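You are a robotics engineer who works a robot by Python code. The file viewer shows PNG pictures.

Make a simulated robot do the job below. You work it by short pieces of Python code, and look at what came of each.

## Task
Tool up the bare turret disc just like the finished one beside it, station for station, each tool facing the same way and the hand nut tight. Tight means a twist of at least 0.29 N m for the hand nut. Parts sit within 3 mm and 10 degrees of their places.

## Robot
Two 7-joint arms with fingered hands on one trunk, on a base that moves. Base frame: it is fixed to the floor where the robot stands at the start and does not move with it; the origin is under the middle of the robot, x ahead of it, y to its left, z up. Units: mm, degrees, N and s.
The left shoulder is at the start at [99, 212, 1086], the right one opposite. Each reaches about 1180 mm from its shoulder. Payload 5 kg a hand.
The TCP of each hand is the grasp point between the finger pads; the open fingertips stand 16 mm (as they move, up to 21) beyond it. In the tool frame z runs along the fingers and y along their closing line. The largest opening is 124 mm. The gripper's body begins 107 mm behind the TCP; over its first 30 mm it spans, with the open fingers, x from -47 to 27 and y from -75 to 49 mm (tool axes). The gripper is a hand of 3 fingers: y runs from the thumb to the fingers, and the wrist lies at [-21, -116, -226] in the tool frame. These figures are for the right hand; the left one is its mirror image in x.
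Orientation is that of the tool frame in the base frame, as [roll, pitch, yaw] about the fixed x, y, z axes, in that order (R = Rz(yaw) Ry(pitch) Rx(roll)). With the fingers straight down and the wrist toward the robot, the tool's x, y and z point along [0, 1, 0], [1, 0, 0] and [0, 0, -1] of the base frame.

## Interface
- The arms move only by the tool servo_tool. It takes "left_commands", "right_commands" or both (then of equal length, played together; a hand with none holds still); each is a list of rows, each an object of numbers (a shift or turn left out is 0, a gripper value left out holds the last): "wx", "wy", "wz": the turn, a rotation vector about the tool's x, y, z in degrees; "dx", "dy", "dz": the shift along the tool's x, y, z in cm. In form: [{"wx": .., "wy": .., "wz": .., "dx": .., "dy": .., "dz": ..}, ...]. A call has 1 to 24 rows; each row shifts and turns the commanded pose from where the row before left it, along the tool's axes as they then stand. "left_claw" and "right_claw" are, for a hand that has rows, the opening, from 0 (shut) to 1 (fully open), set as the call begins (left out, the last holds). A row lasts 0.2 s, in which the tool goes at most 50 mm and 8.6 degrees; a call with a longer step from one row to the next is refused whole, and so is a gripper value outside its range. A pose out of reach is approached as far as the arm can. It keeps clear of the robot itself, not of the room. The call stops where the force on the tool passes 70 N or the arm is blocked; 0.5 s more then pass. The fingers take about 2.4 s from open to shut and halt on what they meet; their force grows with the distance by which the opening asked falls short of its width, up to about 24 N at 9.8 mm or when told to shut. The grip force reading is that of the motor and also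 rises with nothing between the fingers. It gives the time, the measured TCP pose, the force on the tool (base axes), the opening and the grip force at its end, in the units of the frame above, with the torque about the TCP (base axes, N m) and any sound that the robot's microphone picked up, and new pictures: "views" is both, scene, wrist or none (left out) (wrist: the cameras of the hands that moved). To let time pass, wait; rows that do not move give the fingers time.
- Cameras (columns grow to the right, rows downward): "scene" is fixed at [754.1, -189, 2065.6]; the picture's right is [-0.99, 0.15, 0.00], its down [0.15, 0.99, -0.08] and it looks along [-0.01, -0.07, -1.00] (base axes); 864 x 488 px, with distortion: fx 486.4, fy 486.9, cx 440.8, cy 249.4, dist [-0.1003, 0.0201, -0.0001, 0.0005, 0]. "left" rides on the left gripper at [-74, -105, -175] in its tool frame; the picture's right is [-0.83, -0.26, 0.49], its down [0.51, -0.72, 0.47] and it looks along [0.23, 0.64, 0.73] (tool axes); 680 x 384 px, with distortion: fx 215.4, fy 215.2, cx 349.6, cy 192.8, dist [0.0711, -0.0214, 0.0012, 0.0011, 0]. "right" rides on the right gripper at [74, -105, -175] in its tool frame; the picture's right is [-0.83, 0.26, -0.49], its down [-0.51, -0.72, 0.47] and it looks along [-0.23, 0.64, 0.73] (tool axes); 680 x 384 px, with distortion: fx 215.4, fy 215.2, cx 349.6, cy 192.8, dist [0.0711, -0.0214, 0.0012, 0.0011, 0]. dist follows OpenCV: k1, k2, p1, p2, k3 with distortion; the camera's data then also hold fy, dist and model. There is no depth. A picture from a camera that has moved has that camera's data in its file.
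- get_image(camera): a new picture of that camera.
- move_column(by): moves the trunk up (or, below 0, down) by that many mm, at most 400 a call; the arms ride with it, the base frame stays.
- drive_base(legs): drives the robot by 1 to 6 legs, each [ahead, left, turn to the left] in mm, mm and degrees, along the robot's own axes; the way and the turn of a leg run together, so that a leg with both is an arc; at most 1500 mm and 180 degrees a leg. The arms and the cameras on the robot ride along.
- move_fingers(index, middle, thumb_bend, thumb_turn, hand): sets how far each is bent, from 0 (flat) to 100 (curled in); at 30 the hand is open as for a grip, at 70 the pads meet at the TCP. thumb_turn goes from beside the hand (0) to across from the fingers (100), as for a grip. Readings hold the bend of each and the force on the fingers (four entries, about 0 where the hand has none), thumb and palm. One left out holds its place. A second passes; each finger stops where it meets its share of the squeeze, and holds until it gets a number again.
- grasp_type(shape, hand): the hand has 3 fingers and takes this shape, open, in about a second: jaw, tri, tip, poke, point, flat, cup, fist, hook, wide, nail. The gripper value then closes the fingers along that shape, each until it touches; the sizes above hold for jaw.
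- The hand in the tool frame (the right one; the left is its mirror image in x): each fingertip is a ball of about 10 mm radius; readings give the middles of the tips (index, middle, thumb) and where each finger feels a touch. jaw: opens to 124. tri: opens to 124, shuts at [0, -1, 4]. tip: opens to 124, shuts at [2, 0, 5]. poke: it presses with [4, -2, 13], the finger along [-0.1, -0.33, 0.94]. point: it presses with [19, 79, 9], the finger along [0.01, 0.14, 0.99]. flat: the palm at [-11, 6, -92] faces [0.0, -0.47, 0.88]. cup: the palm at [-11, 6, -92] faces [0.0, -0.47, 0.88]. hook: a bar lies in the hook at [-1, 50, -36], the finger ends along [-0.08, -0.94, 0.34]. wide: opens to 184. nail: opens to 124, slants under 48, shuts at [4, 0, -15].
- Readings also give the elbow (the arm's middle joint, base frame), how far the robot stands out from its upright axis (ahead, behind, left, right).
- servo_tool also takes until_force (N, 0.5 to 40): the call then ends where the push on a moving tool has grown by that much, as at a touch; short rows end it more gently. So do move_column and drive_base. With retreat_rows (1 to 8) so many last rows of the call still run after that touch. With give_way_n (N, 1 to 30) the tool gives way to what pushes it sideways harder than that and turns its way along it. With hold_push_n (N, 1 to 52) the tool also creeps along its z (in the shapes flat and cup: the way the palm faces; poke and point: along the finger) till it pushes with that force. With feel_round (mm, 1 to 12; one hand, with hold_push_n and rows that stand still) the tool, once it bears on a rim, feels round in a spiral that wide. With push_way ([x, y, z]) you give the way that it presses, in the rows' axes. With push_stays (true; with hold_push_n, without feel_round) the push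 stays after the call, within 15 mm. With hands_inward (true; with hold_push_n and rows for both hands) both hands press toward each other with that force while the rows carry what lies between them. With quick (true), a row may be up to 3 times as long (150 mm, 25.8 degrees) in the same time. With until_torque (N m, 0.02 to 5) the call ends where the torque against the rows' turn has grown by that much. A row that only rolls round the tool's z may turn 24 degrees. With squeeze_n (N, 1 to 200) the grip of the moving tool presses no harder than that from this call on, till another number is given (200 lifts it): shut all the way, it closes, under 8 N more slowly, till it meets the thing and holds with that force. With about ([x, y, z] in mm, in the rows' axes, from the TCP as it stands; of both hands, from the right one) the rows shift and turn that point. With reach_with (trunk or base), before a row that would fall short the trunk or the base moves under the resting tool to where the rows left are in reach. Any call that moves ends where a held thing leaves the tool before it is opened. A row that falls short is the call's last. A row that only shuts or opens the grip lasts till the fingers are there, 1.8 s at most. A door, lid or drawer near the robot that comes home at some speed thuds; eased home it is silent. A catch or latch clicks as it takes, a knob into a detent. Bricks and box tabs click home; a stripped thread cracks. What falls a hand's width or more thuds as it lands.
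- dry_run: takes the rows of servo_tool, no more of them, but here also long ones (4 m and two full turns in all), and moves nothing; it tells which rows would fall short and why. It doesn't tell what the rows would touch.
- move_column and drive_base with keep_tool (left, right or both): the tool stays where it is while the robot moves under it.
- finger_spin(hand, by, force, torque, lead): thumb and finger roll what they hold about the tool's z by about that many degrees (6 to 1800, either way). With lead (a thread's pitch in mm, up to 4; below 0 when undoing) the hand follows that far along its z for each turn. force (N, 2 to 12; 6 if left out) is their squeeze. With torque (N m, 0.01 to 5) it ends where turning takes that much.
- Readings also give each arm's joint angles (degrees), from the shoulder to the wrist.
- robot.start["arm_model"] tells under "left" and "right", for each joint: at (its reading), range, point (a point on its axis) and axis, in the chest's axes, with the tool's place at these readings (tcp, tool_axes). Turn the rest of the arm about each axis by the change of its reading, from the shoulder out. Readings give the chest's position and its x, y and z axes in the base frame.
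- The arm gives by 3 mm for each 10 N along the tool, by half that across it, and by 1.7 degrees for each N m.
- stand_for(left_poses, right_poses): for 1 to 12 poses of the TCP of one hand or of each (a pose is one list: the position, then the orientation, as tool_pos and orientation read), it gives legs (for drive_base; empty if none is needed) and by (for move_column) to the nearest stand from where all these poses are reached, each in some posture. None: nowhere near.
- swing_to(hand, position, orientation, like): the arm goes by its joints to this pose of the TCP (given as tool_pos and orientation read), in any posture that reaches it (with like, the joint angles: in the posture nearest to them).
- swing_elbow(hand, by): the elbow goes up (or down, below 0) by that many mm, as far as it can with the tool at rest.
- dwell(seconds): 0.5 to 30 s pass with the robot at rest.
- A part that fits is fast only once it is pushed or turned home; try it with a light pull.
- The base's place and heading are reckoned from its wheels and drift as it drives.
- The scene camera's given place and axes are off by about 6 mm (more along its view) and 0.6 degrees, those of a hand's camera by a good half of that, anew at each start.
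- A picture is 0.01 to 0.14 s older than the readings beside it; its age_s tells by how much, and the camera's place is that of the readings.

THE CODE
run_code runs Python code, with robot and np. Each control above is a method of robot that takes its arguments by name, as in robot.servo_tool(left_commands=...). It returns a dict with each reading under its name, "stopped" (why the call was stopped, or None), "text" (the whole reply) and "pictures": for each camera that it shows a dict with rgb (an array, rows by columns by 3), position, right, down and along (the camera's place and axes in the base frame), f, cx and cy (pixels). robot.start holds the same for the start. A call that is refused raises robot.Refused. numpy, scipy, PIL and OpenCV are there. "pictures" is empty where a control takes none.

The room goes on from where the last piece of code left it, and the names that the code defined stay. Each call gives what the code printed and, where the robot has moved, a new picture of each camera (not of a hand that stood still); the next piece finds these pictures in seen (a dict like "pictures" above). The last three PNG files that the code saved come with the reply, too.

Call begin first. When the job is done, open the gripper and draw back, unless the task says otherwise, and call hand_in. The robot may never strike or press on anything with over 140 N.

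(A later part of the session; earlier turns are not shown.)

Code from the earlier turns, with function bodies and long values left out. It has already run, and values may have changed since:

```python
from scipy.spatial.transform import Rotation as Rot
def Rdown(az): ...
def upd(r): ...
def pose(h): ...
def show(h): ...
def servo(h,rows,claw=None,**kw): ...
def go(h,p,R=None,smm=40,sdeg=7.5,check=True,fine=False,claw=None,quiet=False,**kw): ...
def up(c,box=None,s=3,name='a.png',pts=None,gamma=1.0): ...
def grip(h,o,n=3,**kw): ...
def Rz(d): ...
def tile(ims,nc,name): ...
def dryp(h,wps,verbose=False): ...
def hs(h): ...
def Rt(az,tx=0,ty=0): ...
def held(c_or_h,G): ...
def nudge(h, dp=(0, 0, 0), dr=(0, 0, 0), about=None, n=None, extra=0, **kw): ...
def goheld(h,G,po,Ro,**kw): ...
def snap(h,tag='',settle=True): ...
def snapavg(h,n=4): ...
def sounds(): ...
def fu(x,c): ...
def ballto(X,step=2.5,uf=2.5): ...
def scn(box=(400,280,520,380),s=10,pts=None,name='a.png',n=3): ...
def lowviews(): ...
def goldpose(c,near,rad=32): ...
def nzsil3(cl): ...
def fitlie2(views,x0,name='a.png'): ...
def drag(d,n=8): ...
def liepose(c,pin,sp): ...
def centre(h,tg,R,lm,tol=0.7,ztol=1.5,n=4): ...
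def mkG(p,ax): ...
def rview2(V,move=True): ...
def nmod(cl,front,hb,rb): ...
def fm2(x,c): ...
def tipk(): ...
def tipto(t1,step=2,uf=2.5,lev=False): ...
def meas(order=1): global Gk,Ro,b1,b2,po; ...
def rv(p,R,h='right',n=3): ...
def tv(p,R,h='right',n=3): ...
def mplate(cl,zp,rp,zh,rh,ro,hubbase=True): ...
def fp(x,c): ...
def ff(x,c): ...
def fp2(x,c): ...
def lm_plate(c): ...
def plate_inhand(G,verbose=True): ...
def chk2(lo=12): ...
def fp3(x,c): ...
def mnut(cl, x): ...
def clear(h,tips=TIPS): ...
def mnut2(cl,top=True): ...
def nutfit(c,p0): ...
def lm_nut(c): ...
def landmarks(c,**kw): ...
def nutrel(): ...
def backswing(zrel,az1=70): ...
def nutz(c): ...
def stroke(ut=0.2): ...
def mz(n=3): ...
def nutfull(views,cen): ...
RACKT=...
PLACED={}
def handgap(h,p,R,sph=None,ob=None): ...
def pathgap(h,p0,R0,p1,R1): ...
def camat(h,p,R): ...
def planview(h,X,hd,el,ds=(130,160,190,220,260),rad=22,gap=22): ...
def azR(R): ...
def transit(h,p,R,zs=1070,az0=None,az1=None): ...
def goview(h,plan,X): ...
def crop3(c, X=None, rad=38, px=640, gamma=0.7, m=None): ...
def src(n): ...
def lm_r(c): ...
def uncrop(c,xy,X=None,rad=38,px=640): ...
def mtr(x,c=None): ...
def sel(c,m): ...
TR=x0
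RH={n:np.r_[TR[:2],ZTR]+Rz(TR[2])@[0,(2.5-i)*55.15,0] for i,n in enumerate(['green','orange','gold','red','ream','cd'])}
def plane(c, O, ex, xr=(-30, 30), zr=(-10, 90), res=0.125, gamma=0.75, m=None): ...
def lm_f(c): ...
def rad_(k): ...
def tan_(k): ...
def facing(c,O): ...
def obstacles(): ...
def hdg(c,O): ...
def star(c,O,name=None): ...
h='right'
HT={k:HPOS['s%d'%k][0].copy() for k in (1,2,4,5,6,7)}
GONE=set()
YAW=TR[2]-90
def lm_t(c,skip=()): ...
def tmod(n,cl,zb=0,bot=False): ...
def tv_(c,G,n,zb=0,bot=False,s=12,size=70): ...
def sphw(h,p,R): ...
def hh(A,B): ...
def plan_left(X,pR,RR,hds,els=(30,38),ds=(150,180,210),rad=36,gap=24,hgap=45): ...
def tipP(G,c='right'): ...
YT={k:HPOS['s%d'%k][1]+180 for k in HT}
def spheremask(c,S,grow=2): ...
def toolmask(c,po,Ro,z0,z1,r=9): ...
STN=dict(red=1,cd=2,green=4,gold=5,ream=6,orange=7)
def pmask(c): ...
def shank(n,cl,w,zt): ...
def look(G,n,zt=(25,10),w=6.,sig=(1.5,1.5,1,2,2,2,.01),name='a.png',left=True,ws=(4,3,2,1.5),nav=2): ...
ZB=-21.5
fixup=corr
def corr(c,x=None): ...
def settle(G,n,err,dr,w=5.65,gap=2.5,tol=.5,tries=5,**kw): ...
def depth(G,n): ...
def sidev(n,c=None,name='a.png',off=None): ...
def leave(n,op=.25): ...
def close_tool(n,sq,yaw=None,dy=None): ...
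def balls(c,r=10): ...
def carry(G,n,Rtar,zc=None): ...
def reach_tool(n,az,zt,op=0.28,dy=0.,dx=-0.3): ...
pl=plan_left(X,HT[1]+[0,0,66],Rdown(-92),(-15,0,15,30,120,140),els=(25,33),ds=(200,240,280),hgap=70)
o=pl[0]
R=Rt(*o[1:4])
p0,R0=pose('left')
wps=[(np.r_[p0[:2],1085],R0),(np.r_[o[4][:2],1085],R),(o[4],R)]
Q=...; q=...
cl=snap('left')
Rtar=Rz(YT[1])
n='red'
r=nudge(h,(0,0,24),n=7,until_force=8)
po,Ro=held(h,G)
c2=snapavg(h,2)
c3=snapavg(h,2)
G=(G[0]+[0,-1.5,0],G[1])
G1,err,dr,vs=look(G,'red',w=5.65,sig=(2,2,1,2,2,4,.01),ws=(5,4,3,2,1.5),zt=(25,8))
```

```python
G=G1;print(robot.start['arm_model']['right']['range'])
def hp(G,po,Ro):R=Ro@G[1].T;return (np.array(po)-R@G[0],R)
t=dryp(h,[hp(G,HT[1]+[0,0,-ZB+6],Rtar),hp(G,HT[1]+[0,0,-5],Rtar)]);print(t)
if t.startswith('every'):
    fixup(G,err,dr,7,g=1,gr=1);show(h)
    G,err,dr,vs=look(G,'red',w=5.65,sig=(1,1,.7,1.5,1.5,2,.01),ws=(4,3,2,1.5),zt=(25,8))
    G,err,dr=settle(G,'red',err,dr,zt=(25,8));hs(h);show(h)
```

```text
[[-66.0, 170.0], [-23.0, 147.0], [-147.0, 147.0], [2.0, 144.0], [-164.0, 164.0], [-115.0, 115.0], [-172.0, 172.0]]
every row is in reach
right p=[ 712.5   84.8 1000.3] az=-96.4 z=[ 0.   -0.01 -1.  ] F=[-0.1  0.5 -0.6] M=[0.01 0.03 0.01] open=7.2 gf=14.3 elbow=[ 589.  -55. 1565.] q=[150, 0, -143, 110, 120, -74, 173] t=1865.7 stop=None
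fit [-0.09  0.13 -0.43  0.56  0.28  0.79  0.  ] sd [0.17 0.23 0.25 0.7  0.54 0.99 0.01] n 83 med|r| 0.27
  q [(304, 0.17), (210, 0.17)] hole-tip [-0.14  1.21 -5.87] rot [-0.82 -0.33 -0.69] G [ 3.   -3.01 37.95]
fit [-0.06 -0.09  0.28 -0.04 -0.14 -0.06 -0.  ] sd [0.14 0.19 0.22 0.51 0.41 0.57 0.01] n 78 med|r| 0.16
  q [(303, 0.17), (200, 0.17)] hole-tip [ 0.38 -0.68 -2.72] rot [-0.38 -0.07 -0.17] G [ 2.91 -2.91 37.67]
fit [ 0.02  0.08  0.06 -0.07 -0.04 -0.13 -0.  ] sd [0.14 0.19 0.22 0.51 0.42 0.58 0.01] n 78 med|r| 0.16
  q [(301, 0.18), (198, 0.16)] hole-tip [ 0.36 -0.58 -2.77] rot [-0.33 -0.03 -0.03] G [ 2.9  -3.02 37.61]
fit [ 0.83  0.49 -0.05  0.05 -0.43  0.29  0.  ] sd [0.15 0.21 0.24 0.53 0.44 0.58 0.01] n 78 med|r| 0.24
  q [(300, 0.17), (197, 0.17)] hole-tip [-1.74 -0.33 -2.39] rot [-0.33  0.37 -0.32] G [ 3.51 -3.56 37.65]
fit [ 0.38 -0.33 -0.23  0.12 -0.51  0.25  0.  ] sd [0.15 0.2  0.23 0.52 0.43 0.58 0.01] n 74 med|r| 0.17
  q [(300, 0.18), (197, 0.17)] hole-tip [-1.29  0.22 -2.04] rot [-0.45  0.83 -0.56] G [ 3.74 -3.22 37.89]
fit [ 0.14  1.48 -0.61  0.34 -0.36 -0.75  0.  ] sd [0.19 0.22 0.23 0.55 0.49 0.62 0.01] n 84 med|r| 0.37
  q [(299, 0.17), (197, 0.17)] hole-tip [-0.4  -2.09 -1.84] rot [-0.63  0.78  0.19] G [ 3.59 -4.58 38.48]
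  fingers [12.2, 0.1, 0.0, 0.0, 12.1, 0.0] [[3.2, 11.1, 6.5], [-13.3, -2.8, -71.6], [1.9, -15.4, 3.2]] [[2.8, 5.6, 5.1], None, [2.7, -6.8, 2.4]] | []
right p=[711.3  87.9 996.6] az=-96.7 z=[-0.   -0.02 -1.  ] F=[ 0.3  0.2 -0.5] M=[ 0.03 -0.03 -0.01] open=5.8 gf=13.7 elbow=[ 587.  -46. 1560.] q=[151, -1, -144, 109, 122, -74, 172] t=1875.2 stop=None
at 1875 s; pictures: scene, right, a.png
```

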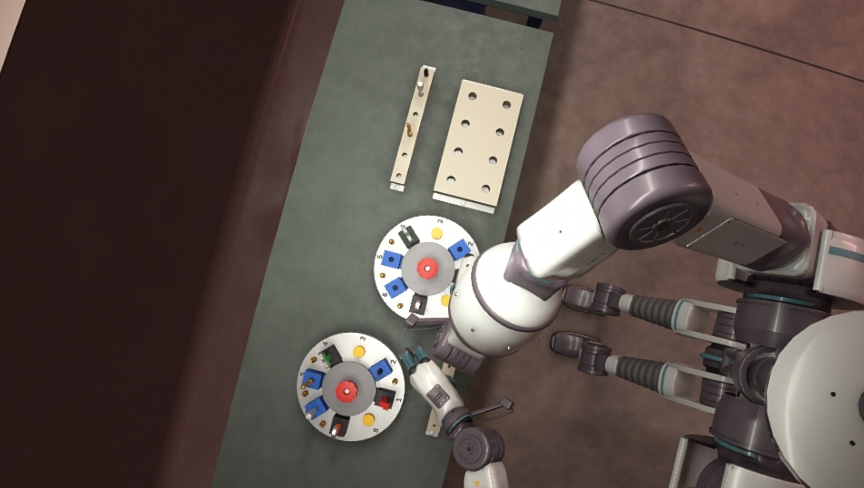

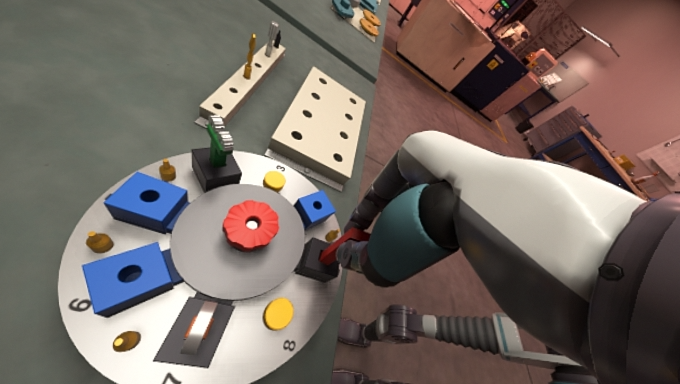

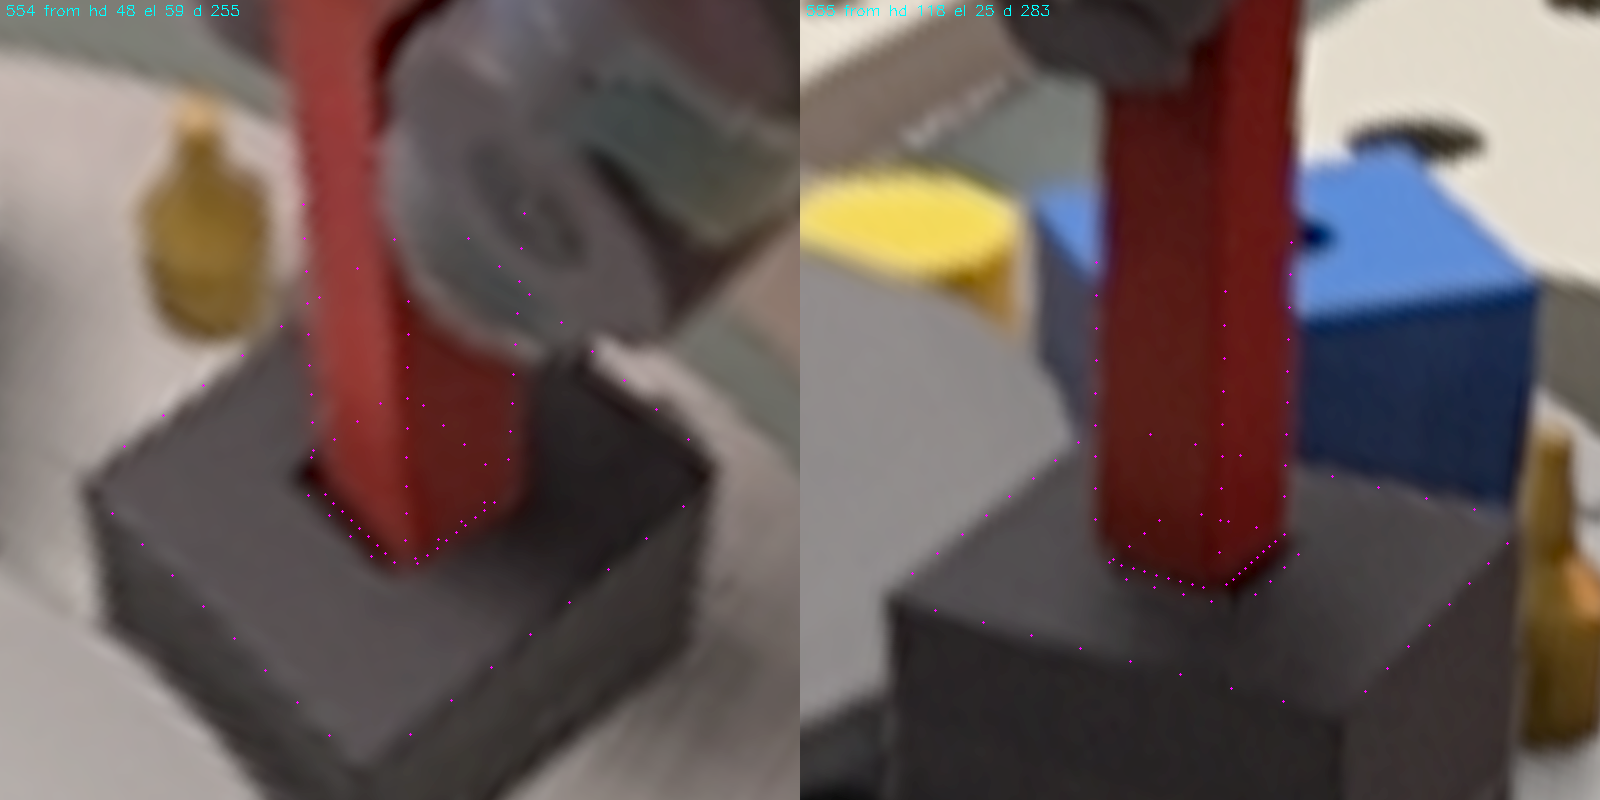

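```python
fixup(G,err,dr,3.5,g=.9,gr=.6);hs(h)
G,err,dr,vs=look(G,'red',w=5.65,sig=(1.5,1.5,.7,1.5,1.5,2,.01),ws=(4,3,2,1.5),zt=(25,8));show(h)
```

```text
fingers [12.5, 0.0, 0.0, 0.0, 12.6, 0.1] [[3.7, 11.0, 6.4], [-13.3, -2.8, -71.6], [1.9, -15.4, 3.2]] [[3.0, 3.9, 4.3], None, [2.1, -8.5, 3.1]] | []
fit [-0.28  1.28 -2.45  1.32  0.76 -1.67  0.  ] sd [0.22 0.28 0.24 0.82 0.63 1.01 0.01] n 86 med|r| 0.32
  q [(299, 0.19), (201, 0.17)] hole-tip [ 0.13 -1.09 -0.88] rot [-1.36 -0.36  1.87] G [ 3.51 -5.44 40.9 ]
right p=[710.6  86.1 998.7] az=-96.6 z=[-0.01 -0.03 -1.  ] F=[-0.3  0.3 -1.3] M=[-0.01  0.05 -0.04] open=6.9 gf=14.1 elbow=[ 590.  -50. 1558.] q=[150, -1, -143, 109, 121, -75, 172] t=1876.8 stop=None
at 1877 s; pictures: scene, a.png
```

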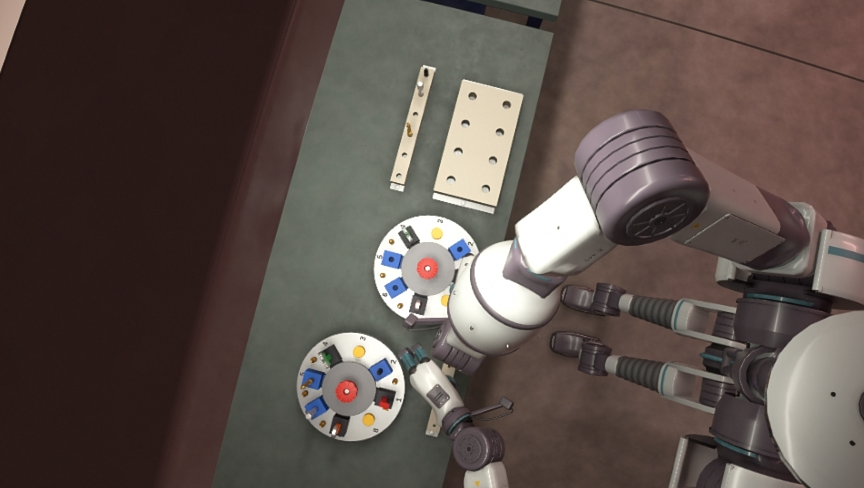

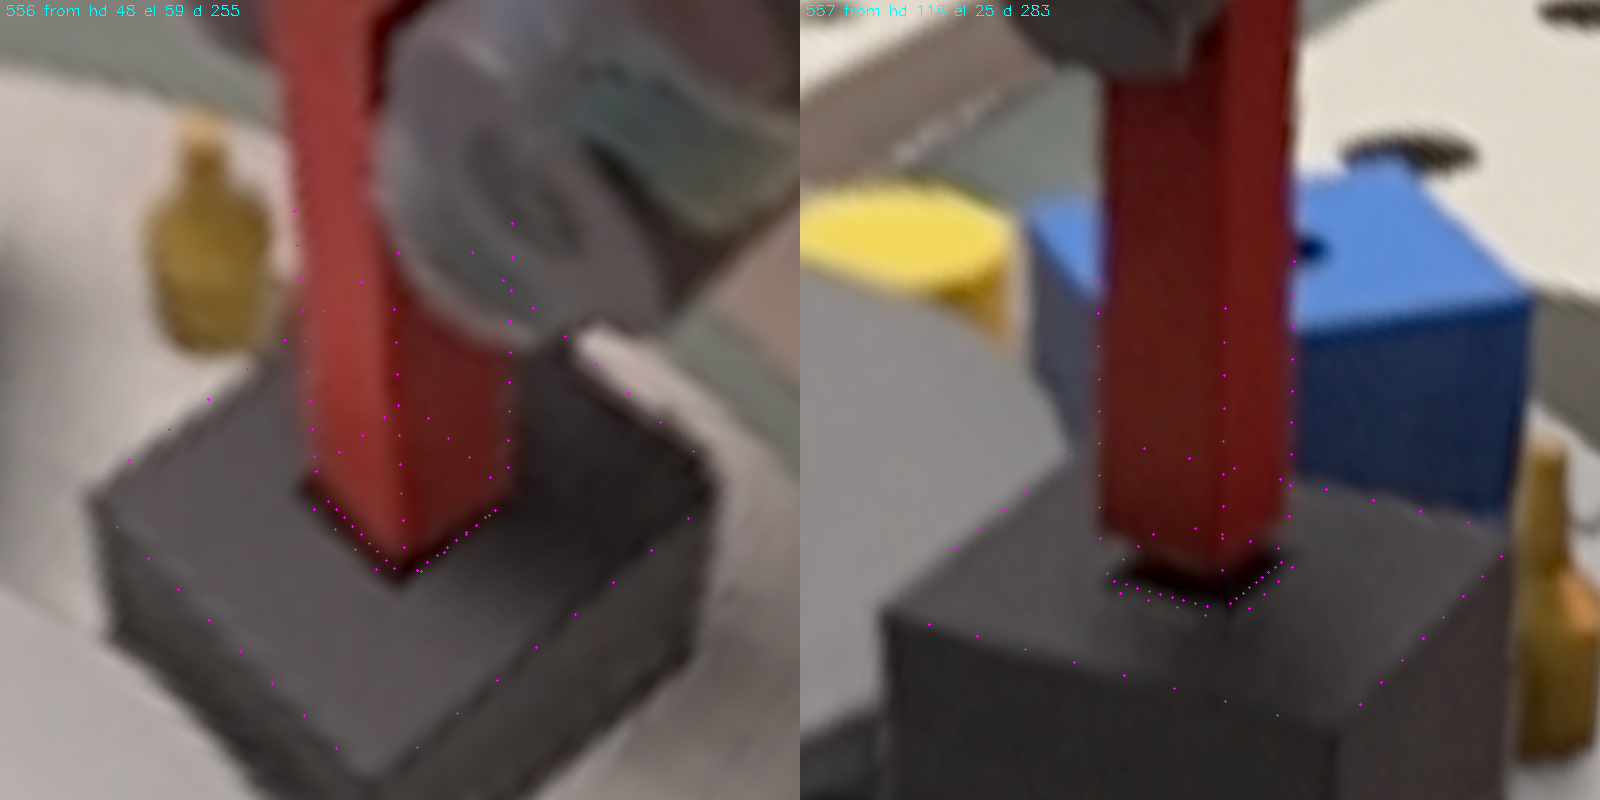

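```python
G=(np.array([3.4,-4.0,37.7]),G1[1])
G,err,dr,vs=look(G,'red',w=5.65,sig=(1.,1.,.15,1.,1.,1.5,.01),ws=(2.5,2,1.5),zt=(25,8))
```

```text
fit [ 0.32  1.52 -0.14  1.36 -0.51 -0.27  0.  ] sd [0.16 0.23 0.13 0.66 0.5  0.88 0.01] n 85 med|r| 0.27
  q [(298, 0.17), (208, 0.17)] hole-tip [ 0.37 -0.52 -4.09] rot [-0.44 -0.29  0.86] G [ 3.41 -5.02 37.8 ]
at 1878 s; pictures: scene, a.png
```

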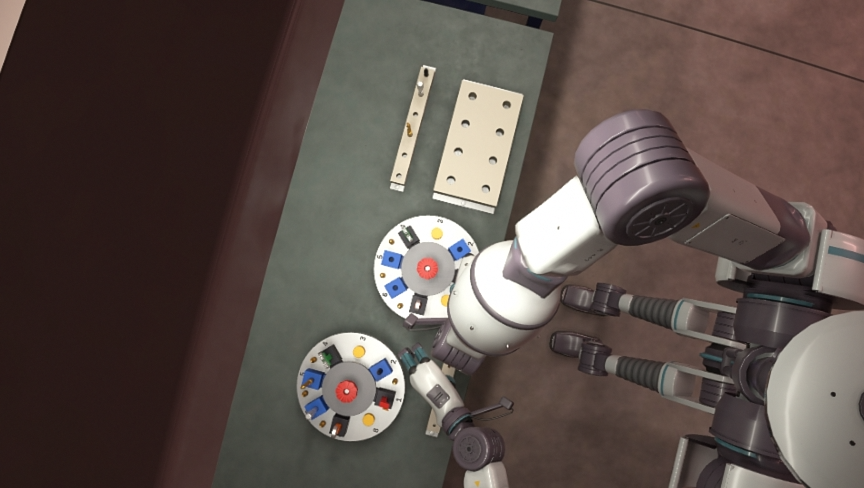

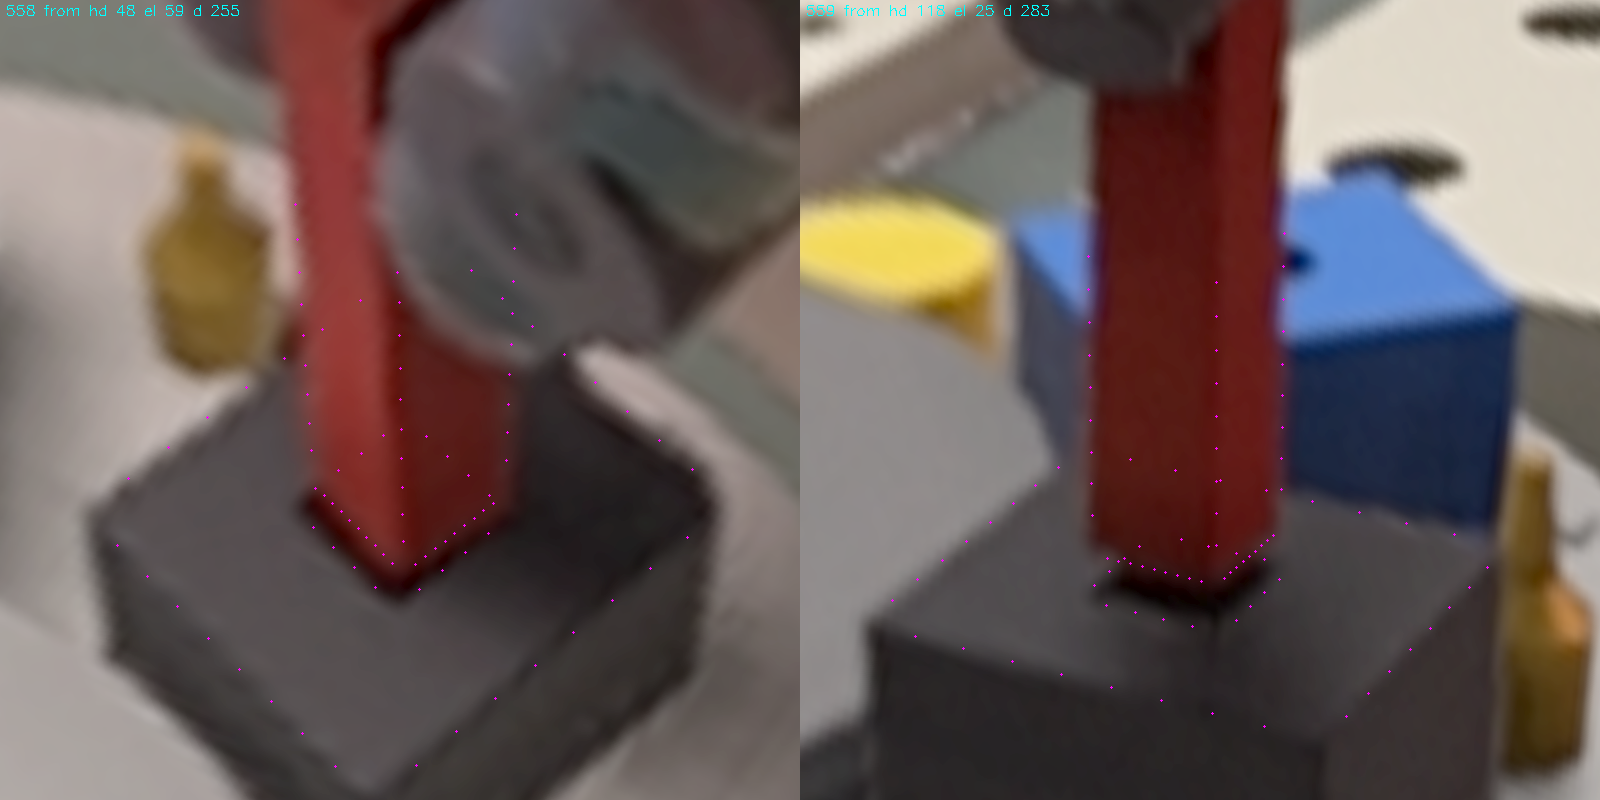

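```python
r=nudge(h,(0.2,-0.4,-2),n=2,until_force=3)
r=nudge(h,(0,0,-9),n=9,until_force=3);show(h);print('depth',depth(G,'red'));hs(h)
e=sidev('red');c=snapavg(h,2);tile([crop3(e,HT[1]+[0,0,20],rad=40,px=800),crop3(c,HT[1]+[0,0,20],rad=40,px=800)],2,'a.png')
```

```text
right p=[709.7  85.8 988.1] az=-96.6 z=[-0.01 -0.03 -1.  ] F=[ 0.1  0.3 -0.1] M=[0.01 0.02 0.  ] open=6.9 gf=14.4 elbow=[ 591.  -44. 1555.] q=[149, -1, -144, 109, 121, -74, 173] t=1880.9 stop=None
depth 5.8397057783582795
  fingers [12.8, 0.1, 0.1, 0.0, 12.7, 0.0] [[3.7, 11.0, 6.4], [-13.3, -2.8, -71.6], [1.1, -15.7, 3.1]] [[3.2, 4.2, 4.7], None, [0.8, -7.3, 3.1]] | []
(195, 0.15)
at 1882 s; pictures: scene, right, a.png
```

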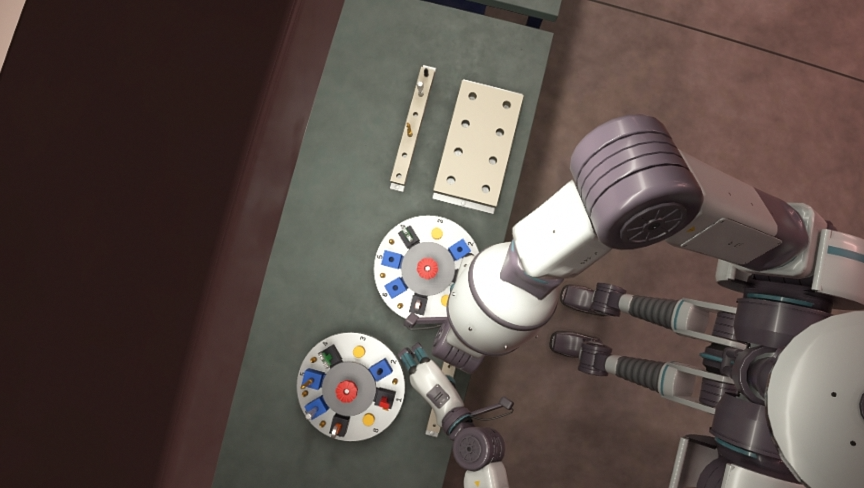

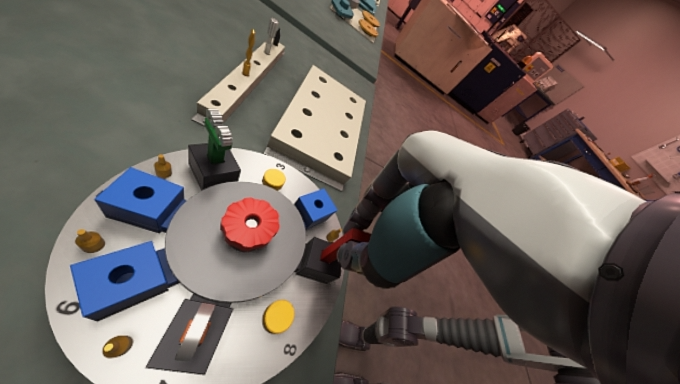

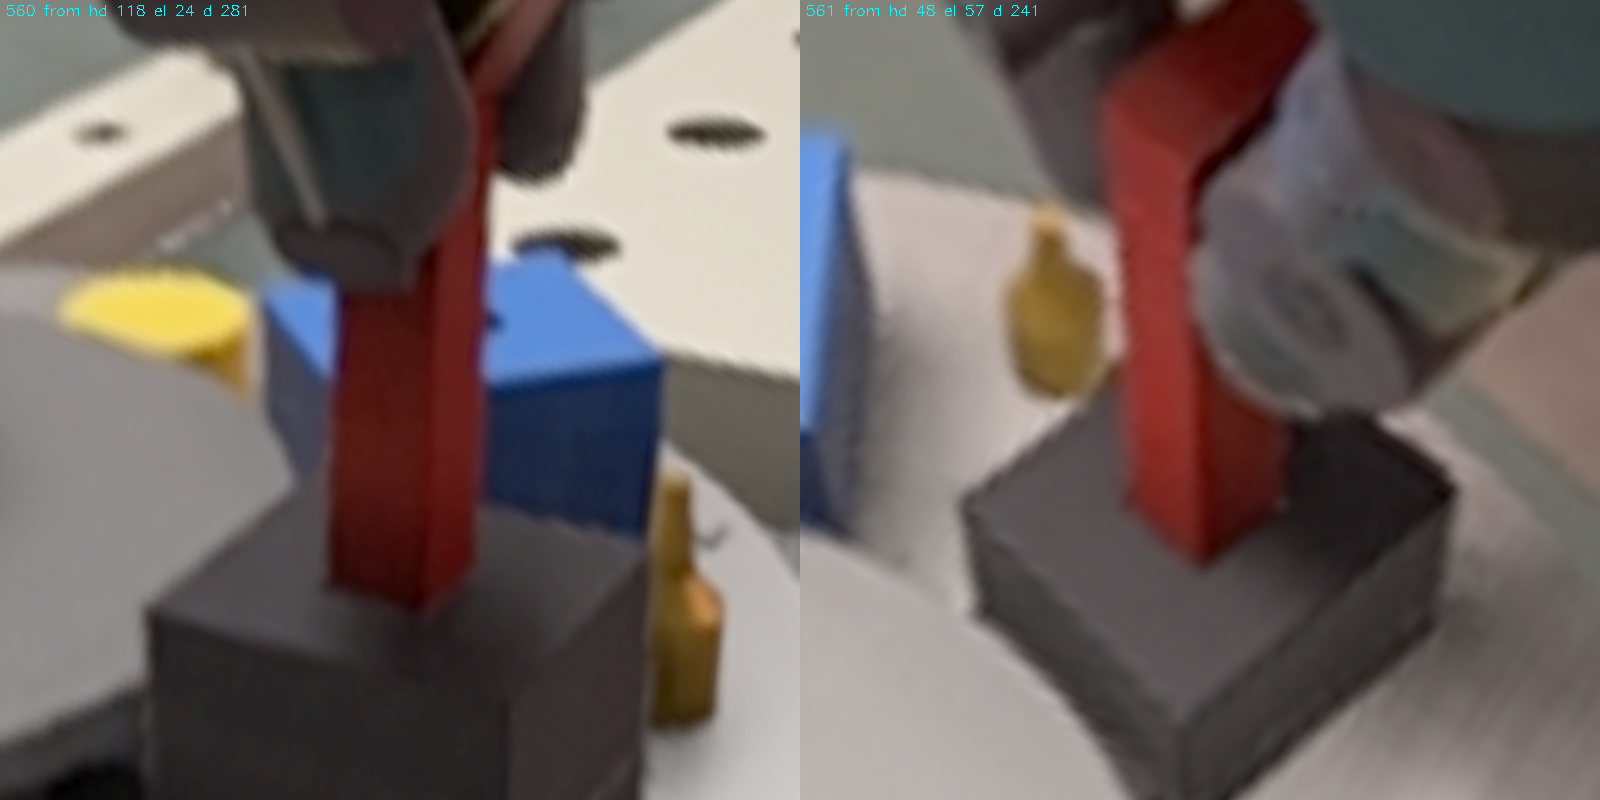

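```python
r=nudge(h,(0.8,0.3,-21),n=17,until_force=5);show(h);d=depth(G,'red');print('depth',d);hs(h)
if d>22:
    r=servo(h,[{}]*4,hold_push_n=6);show(h);print('depth',depth(G,'red'),sounds())
    leave('red',op=.3)
e=sidev('red');tile([plane(e,HT[1]+[0,6,0],[-1,0,0],res=.1,zr=(-10,70)),crop3(e,HT[1]+[0,0,25],rad=45,px=800)],2,'a.png')
```

```text
right p=[712.4  85.  970.9] az=-96.6 z=[-0.01 -0.03 -1.  ] F=[-0.2 -0.1  1.7] M=[-0.05 -0.   -0.01] open=6.4 gf=14.1 elbow=[ 596.  -32. 1548.] q=[149, -3, -145, 108, 121, -72, 173] t=1886.0 stop=stopped in row 17 (right hand): the force on the tool changed by as much as was asked; the commanded pose now lies on the row's line, as far along as the tool got
depth 23.039705778358325
  fingers [12.5, 0.0, 0.0, 0.0, 12.5, 0.1] [[3.1, 10.1, 4.9], [-13.3, -2.8, -71.6], [0.4, -15.9, 2.9]] [[2.1, 4.2, 5.1], None, [1.0, -7.1, 3.1]] | ["stopped in row 17 (right hand): the force on the tool changed by as much as was asked; the commanded pose now lies on the row's line, as far along as the tool got"]
right p=[712.4  85.  970.5] az=-96.6 z=[-0.01 -0.03 -1.  ] F=[-0.2 -0.7  4.4] M=[ 0.01 -0.04  0.02] open=6.4 gf=13.6 elbow=[ 596.  -32. 1548.] q=[148, -3, -145, 108, 121, -72, 173] t=1887.0 stop=None
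depth 23.439705778358302 []
[]
(203, 0.14)
at 1893 s; pictures: scene, right, a.png
```

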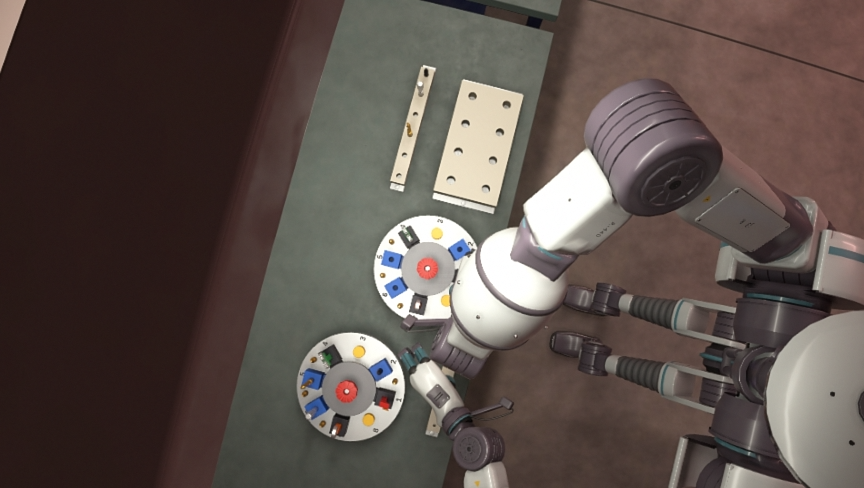

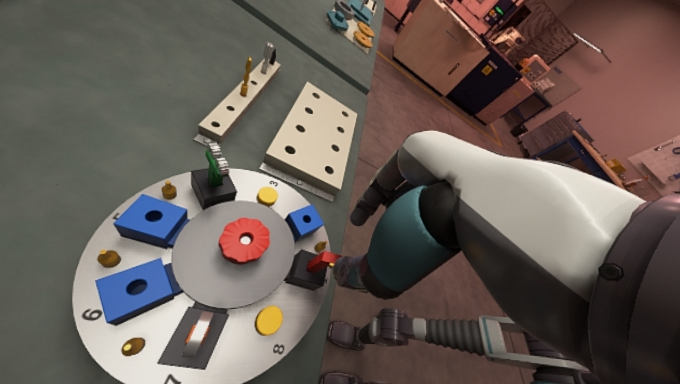

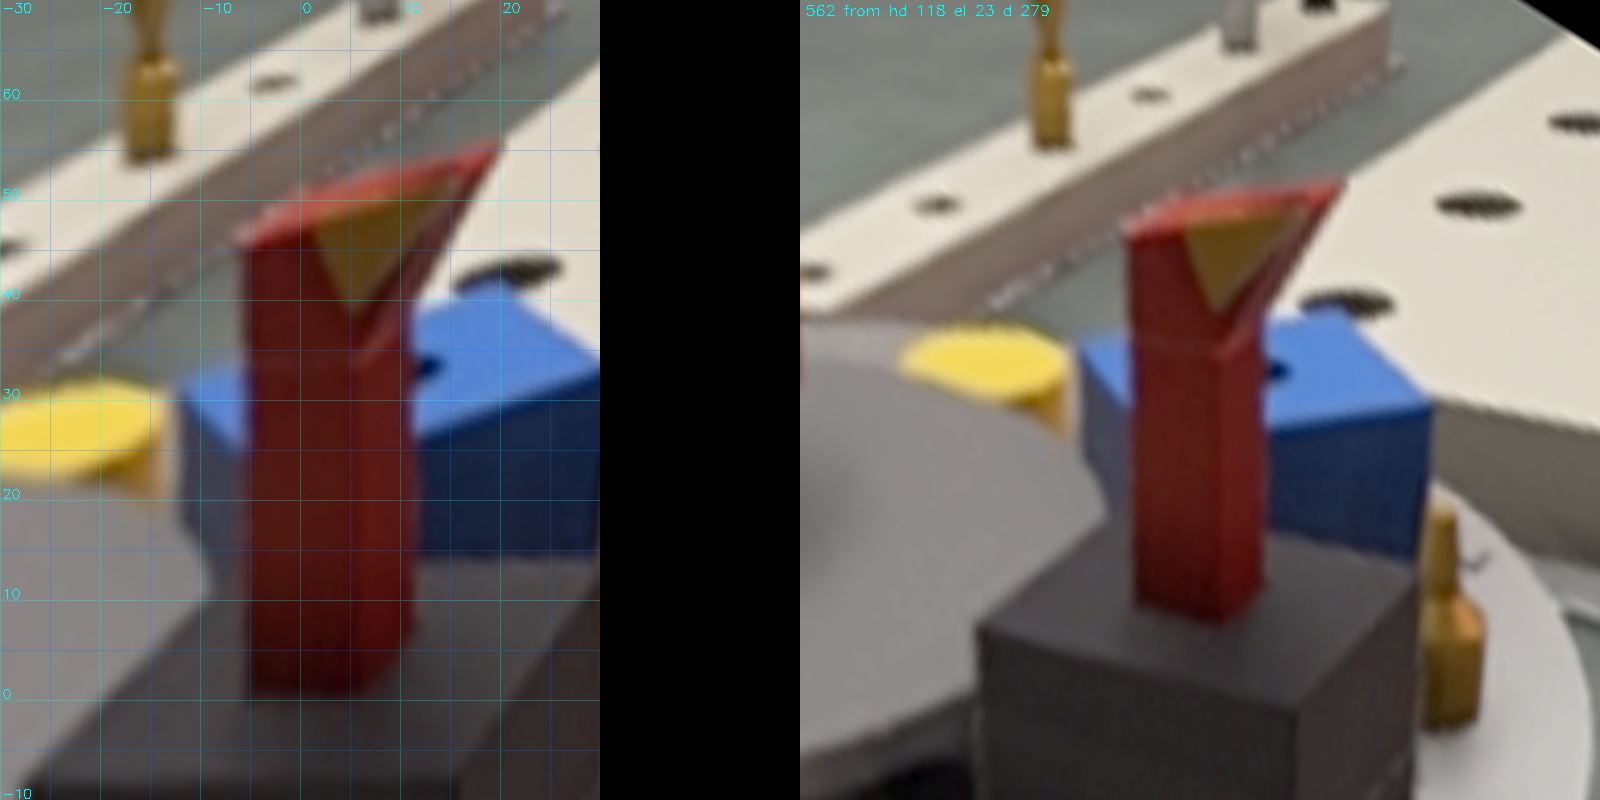

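```python
p,R=pose(h);go(h,np.r_[p[:2],1065],R,smm=20,quiet=True)
go(h,(800,-40,1065),Rdown(-45),smm=25,quiet=True);go(h,np.r_[RH['ream'][:2],1040],Rdown(TR[2]),smm=25)
upd(robot.grasp_type(shape='tri',hand='right'));grip(h,.3,n=3)
RH['ream']=RH['ream']+np.array([0,0.4,0])
e=reach_tool('ream',TR[2],59,dy=1.0,op=.3)
G,e0=close_tool('ream',14)
r=nudge(h,(0,0,9),n=4,until_force=8);show(h);hs(h)
c1=snapavg(h,3);tile([tv_(e,(e['pose'][1].T@(RH['ream']-e['pose'][0]),G[1]),'ream',s=9),tv_(e0,G,'ream',s=9),tv_(c1,G,'ream',-9,s=9)],3,'a.png')
```

```text
right p=[ 938.  -340.8 1040.6] az=0.5 z=[ 0.01 -0.   -1.  ] F=[ 0.3 -0.2 -0.4] M=[ 0.01 -0.01  0.  ] open=38.0 gf=0.1 elbow=[ 412. -510. 1346.] q=[134, 67, -121, 93, 77, -46, 34] t=1900.1 stop=None
  err [ 0.01  1.37 -1.36] (130, 0.11)
  err [0.4  0.37 0.44] (130, 0.1)
  err [-0.28 -0.49 -0.76] (127, 0.09)
right p=[ 934.8 -339.2  925.4] az=0.4 z=[ 0.   -0.01 -1.  ] F=[-0.5 -0.9  0.1] M=[0.03 0.   0.02] open=38.2 gf=0.1 elbow=[ 433. -502. 1316.] q=[125, 65, -123, 91, 69, -36, 41] t=1910.5 stop=None
right p=[ 934.9 -339.2  925.2] az=0.4 z=[ 0.   -0.01 -1.  ] F=[ 0.6  0.8 -0.2] M=[ 0.02 -0.06 -0.02] open=5.4 gf=9.5 elbow=[ 433. -502. 1316.] q=[125, 65, -123, 91, 69, -36, 41] t=1912.7 stop=None
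  fingers [7.6, 4.7, 0.0, 0.0, 6.8, 0.0] [[13.2, 14.7, 5.1], [-11.8, 7.2, 3.0], [-0.2, -13.6, 3.5]] [[7.3, 9.3, 4.9], [-5.3, 4.2, 3.8], [2.4, -4.7, 3.8]] | []
refine d [ 0.6   0.47 -0.28 -0.02 -0.03 -0.03] sd [0.18 0.16 0.31 0.08 0.11 0.05] (127, 0.1)
G [-0.45  0.51 59.65]
right p=[ 935.8 -339.3  932.4] az=0.4 z=[ 0.   -0.01 -1.  ] F=[ 0.7  0.3 -0.3] M=[0.02 0.01 0.01] open=5.0 gf=13.8 elbow=[ 430. -501. 1317.] q=[125, 65, -123, 91, 70, -37, 41] t=1914.5 stop=None
  fingers [8.4, 5.1, 0.0, 0.1, 7.1, 0.0] [[13.2, 14.7, 5.1], [-13.2, 6.4, 4.4], [-0.2, -13.6, 3.5]] [[8.2, 7.9, 5.0], [-4.5, 4.9, 4.0], [2.0, -5.0, 3.7]] | []
at 1915 s; pictures: scene, right, a.png
```

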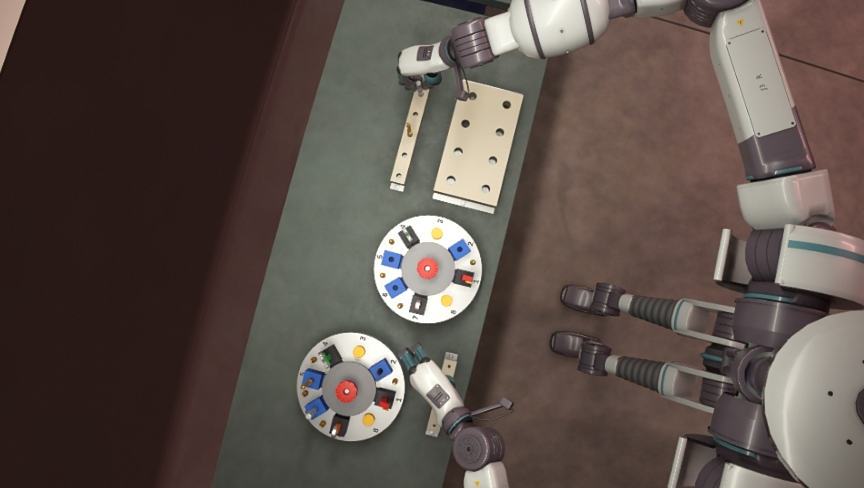

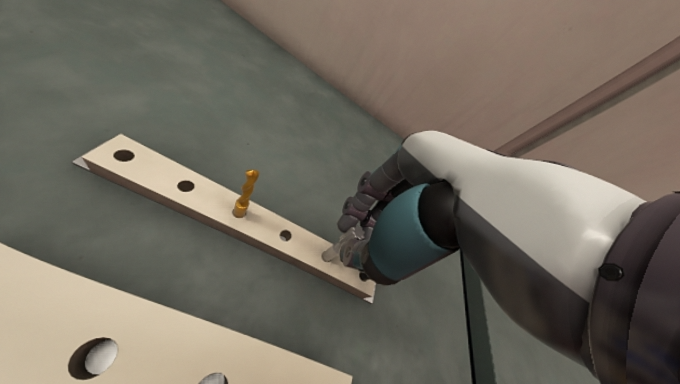

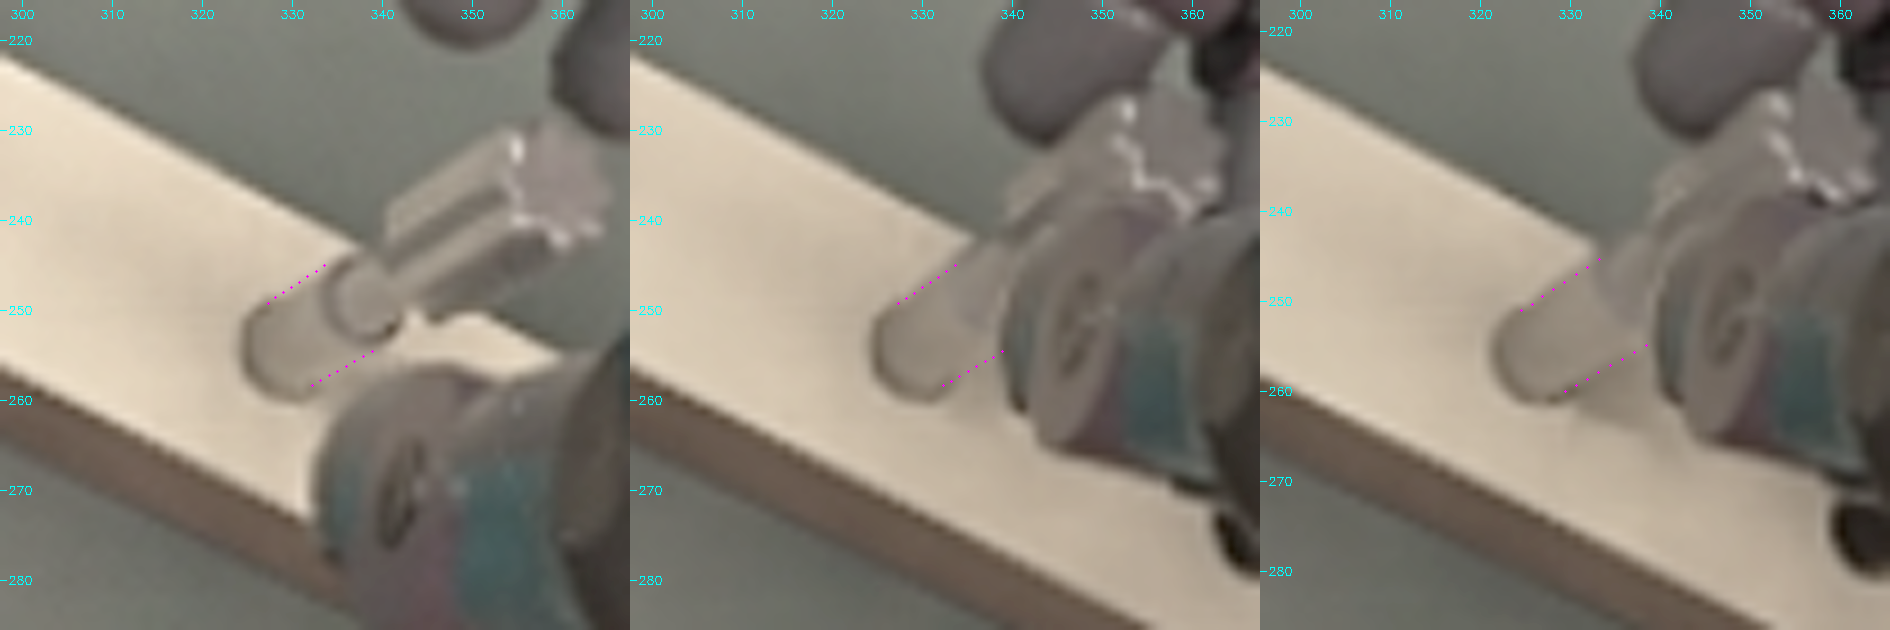

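```python
X=HT[6]+[0,0,16];pl=plan_left(X,HT[6]+[0,0,86],Rdown(46),(60,75,90,105,120),els=(25,33,40),ds=(170,200,240,280),hgap=55)
for o in pl[:8]:
    R=Rt(*o[1:4]);print(o[1:4],o[4].round(0),o[5:],'wrist',(o[4]+R@[21,-116,-226]).round(),'gap',hh(sphw('left',o[4],R),sphw('right',HT[6]+[0,0,86],Rdown(46))).round())
```

```text
(-80, -10, 0) [1053.  193.  951.] (50, 240, 60, 40) wrist [1047.  347. 1154.] gap 76.0
(-80, -20, 0) [1066.  183.  953.] (48, 240, 60, 33) wrist [1054.  371. 1126.] gap 91.0
(-80, 0, 0) [1048.  221.  931.] (34, 240, 60, 40) wrist [1048.  339. 1157.] gap 76.0
(-90, -20, 0) [1039.  168.  953.] (48, 240, 60, 33) wrist [1060.  354. 1126.] gap 71.0
(-70, -20, 0) [1036.  206.  977.] (43, 240, 75, 40) wrist [ 992.  389. 1149.] gap 62.0
(-70, -20, 0) [1040.  223.  953.] (26, 240, 75, 33) wrist [ 996.  406. 1126.] gap 75.0
(-80, -20, 15) [1053.  214.  978.] (44, 240, 75, 33) wrist [ 989.  392. 1149.] gap 58.0
(-100, -20, 15) [1056.  169.  948.] (32, 240, 60, 25) wrist [1057.  358. 1119.] gap 64.0
at 1915 s; pictures: none, as the robot has not moved
```

```python
o=pl[1];transit('left',o[4],Rt(*o[1:4]),zs=1085);show('left');clear('left');hs('right')
def carry(G,n,Rtar,zc=None,gap=14):
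    h='right';st=STN[n]
    r=nudge(h,(0,0,24),n=7,until_force=8)
    if r['stopped']:show(h);raise RuntimeError('stuck in rack')
    hs(h);RACKT.pop(n);GONE.add(n)
    zc=zc or max([965]+[v[3]+16 for v in PLACED.values()])-ZB
    po,Ro=held(h,G);goheld(h,G,np.r_[po[:2],zc],Ro,smm=15,quiet=True);hs(h)
    R=Rtar@G[1].T;p=np.r_[HT[st][:2],zc]-R@G[0];p0,R0=pose(h);L=sphw('left',*pose('left'))
    rv_=Rot.from_matrix(R@R0.T).as_rotvec()
    g=min(hh(sphw(h,p0+(p-p0)*t,Rot.from_rotvec(rv_*t).as_matrix()@R0),L) for t in np.linspace(0,1,15));print('gap to left hand',g,'room',pathgap(h,p0,R0,p,R));assert g>25
    go(h,p,R,smm=20,sdeg=6,quiet=True)
    goheld(h,G,HT[st]+[0,0,-ZB+gap],Rtar,smm=10,until_force=4);hs(h)
Rtar=Rz(YAW+45)
# the head was pushed 3 mm aside as the grip closed: the reamer leans about its foot
lean=Rot.from_rotvec(np.radians([2.0,-2.3,0])).as_matrix()
carry(G,'ream',Rtar)
G1,err,dr,vs=look(G,'ream',w=5.9,sig=(3,3,1,3,3,.01,.01),ws=(7,5,4,3,2,1.5),zt=(20,20))
```

```text
left p=[1065.8  185.2  954.2] az=-80.0 z=[ 0.06 -0.34 -0.94] F=[ 0.4 -0.2 -0.3] M=[-0.    0.03  0.01] open=29.6 gf=0.1 elbow=[ 635.  489. 1195.] q=[101, 21, -86, 43, 140, -60, -80] t=1922.9 stop=None
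   clear: forearm 120.0 hand 126.0 cam 90.0
  fingers [12.0, 4.8, 0.0, 0.0, 11.5, 0.0] [[13.6, 12.2, 5.4], [-11.9, 7.2, 4.0], [-0.2, -13.6, 3.5]] [[8.9, 7.9, 5.5], [-5.0, 4.9, 4.1], [1.3, -4.3, 3.1]] | []
  fingers [12.1, 4.7, 0.1, 0.0, 11.6, 0.1] [[13.6, 12.2, 5.4], [-11.9, 7.2, 4.0], [-0.2, -13.6, 3.5]] [[9.3, 8.1, 5.8], [-4.5, 4.6, 3.9], [1.1, -4.7, 3.2]] | []
  fingers [12.8, 3.6, 0.0, 0.0, 11.7, 0.1] [[13.6, 12.2, 5.4], [-11.9, 7.2, 4.0], [1.2, -13.0, 2.7]] [[9.9, 8.2, 4.6], [-4.9, 5.6, 4.6], [1.8, -5.3, 4.7]] | []
gap to left hand 103.02714393457612 room 77.95764727235621
right p=[ 862.   149.4 1029.2] az=45.4 z=[ 0.01 -0.   -1.  ] F=[ 0.1  0.2 -0.9] M=[ 0.02 -0.02  0.  ] open=3.4 gf=13.7 elbow=[ 600. -327. 1373.] q=[128, 35, -113, 105, 77, -40, 34] t=1937.2 stop=None
  fingers [11.8, 5.2, 0.1, 0.0, 11.5, 0.0] [[13.6, 12.2, 5.4], [-11.9, 7.2, 4.0], [0.3, -12.9, 3.8]] [[8.8, 8.3, 5.8], [-5.1, 4.1, 3.8], [1.6, -5.2, 4.0]] | []
fit [-1.72  1.26  1.77 -1.34  0.96 -0.    0.  ] sd [0.22 0.29 0.25 0.89 0.75 0.01 0.01] n 47 med|r| 0.17
  q [(104, 0.17), (146, 0.16)] hole-tip [  3.45   0.28 -15.08] rot [ 1.4  -0.99 -0.3 ] G [ 1.75  0.82 57.87]
at 1938 s; pictures: scene, right, left, a.png
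```

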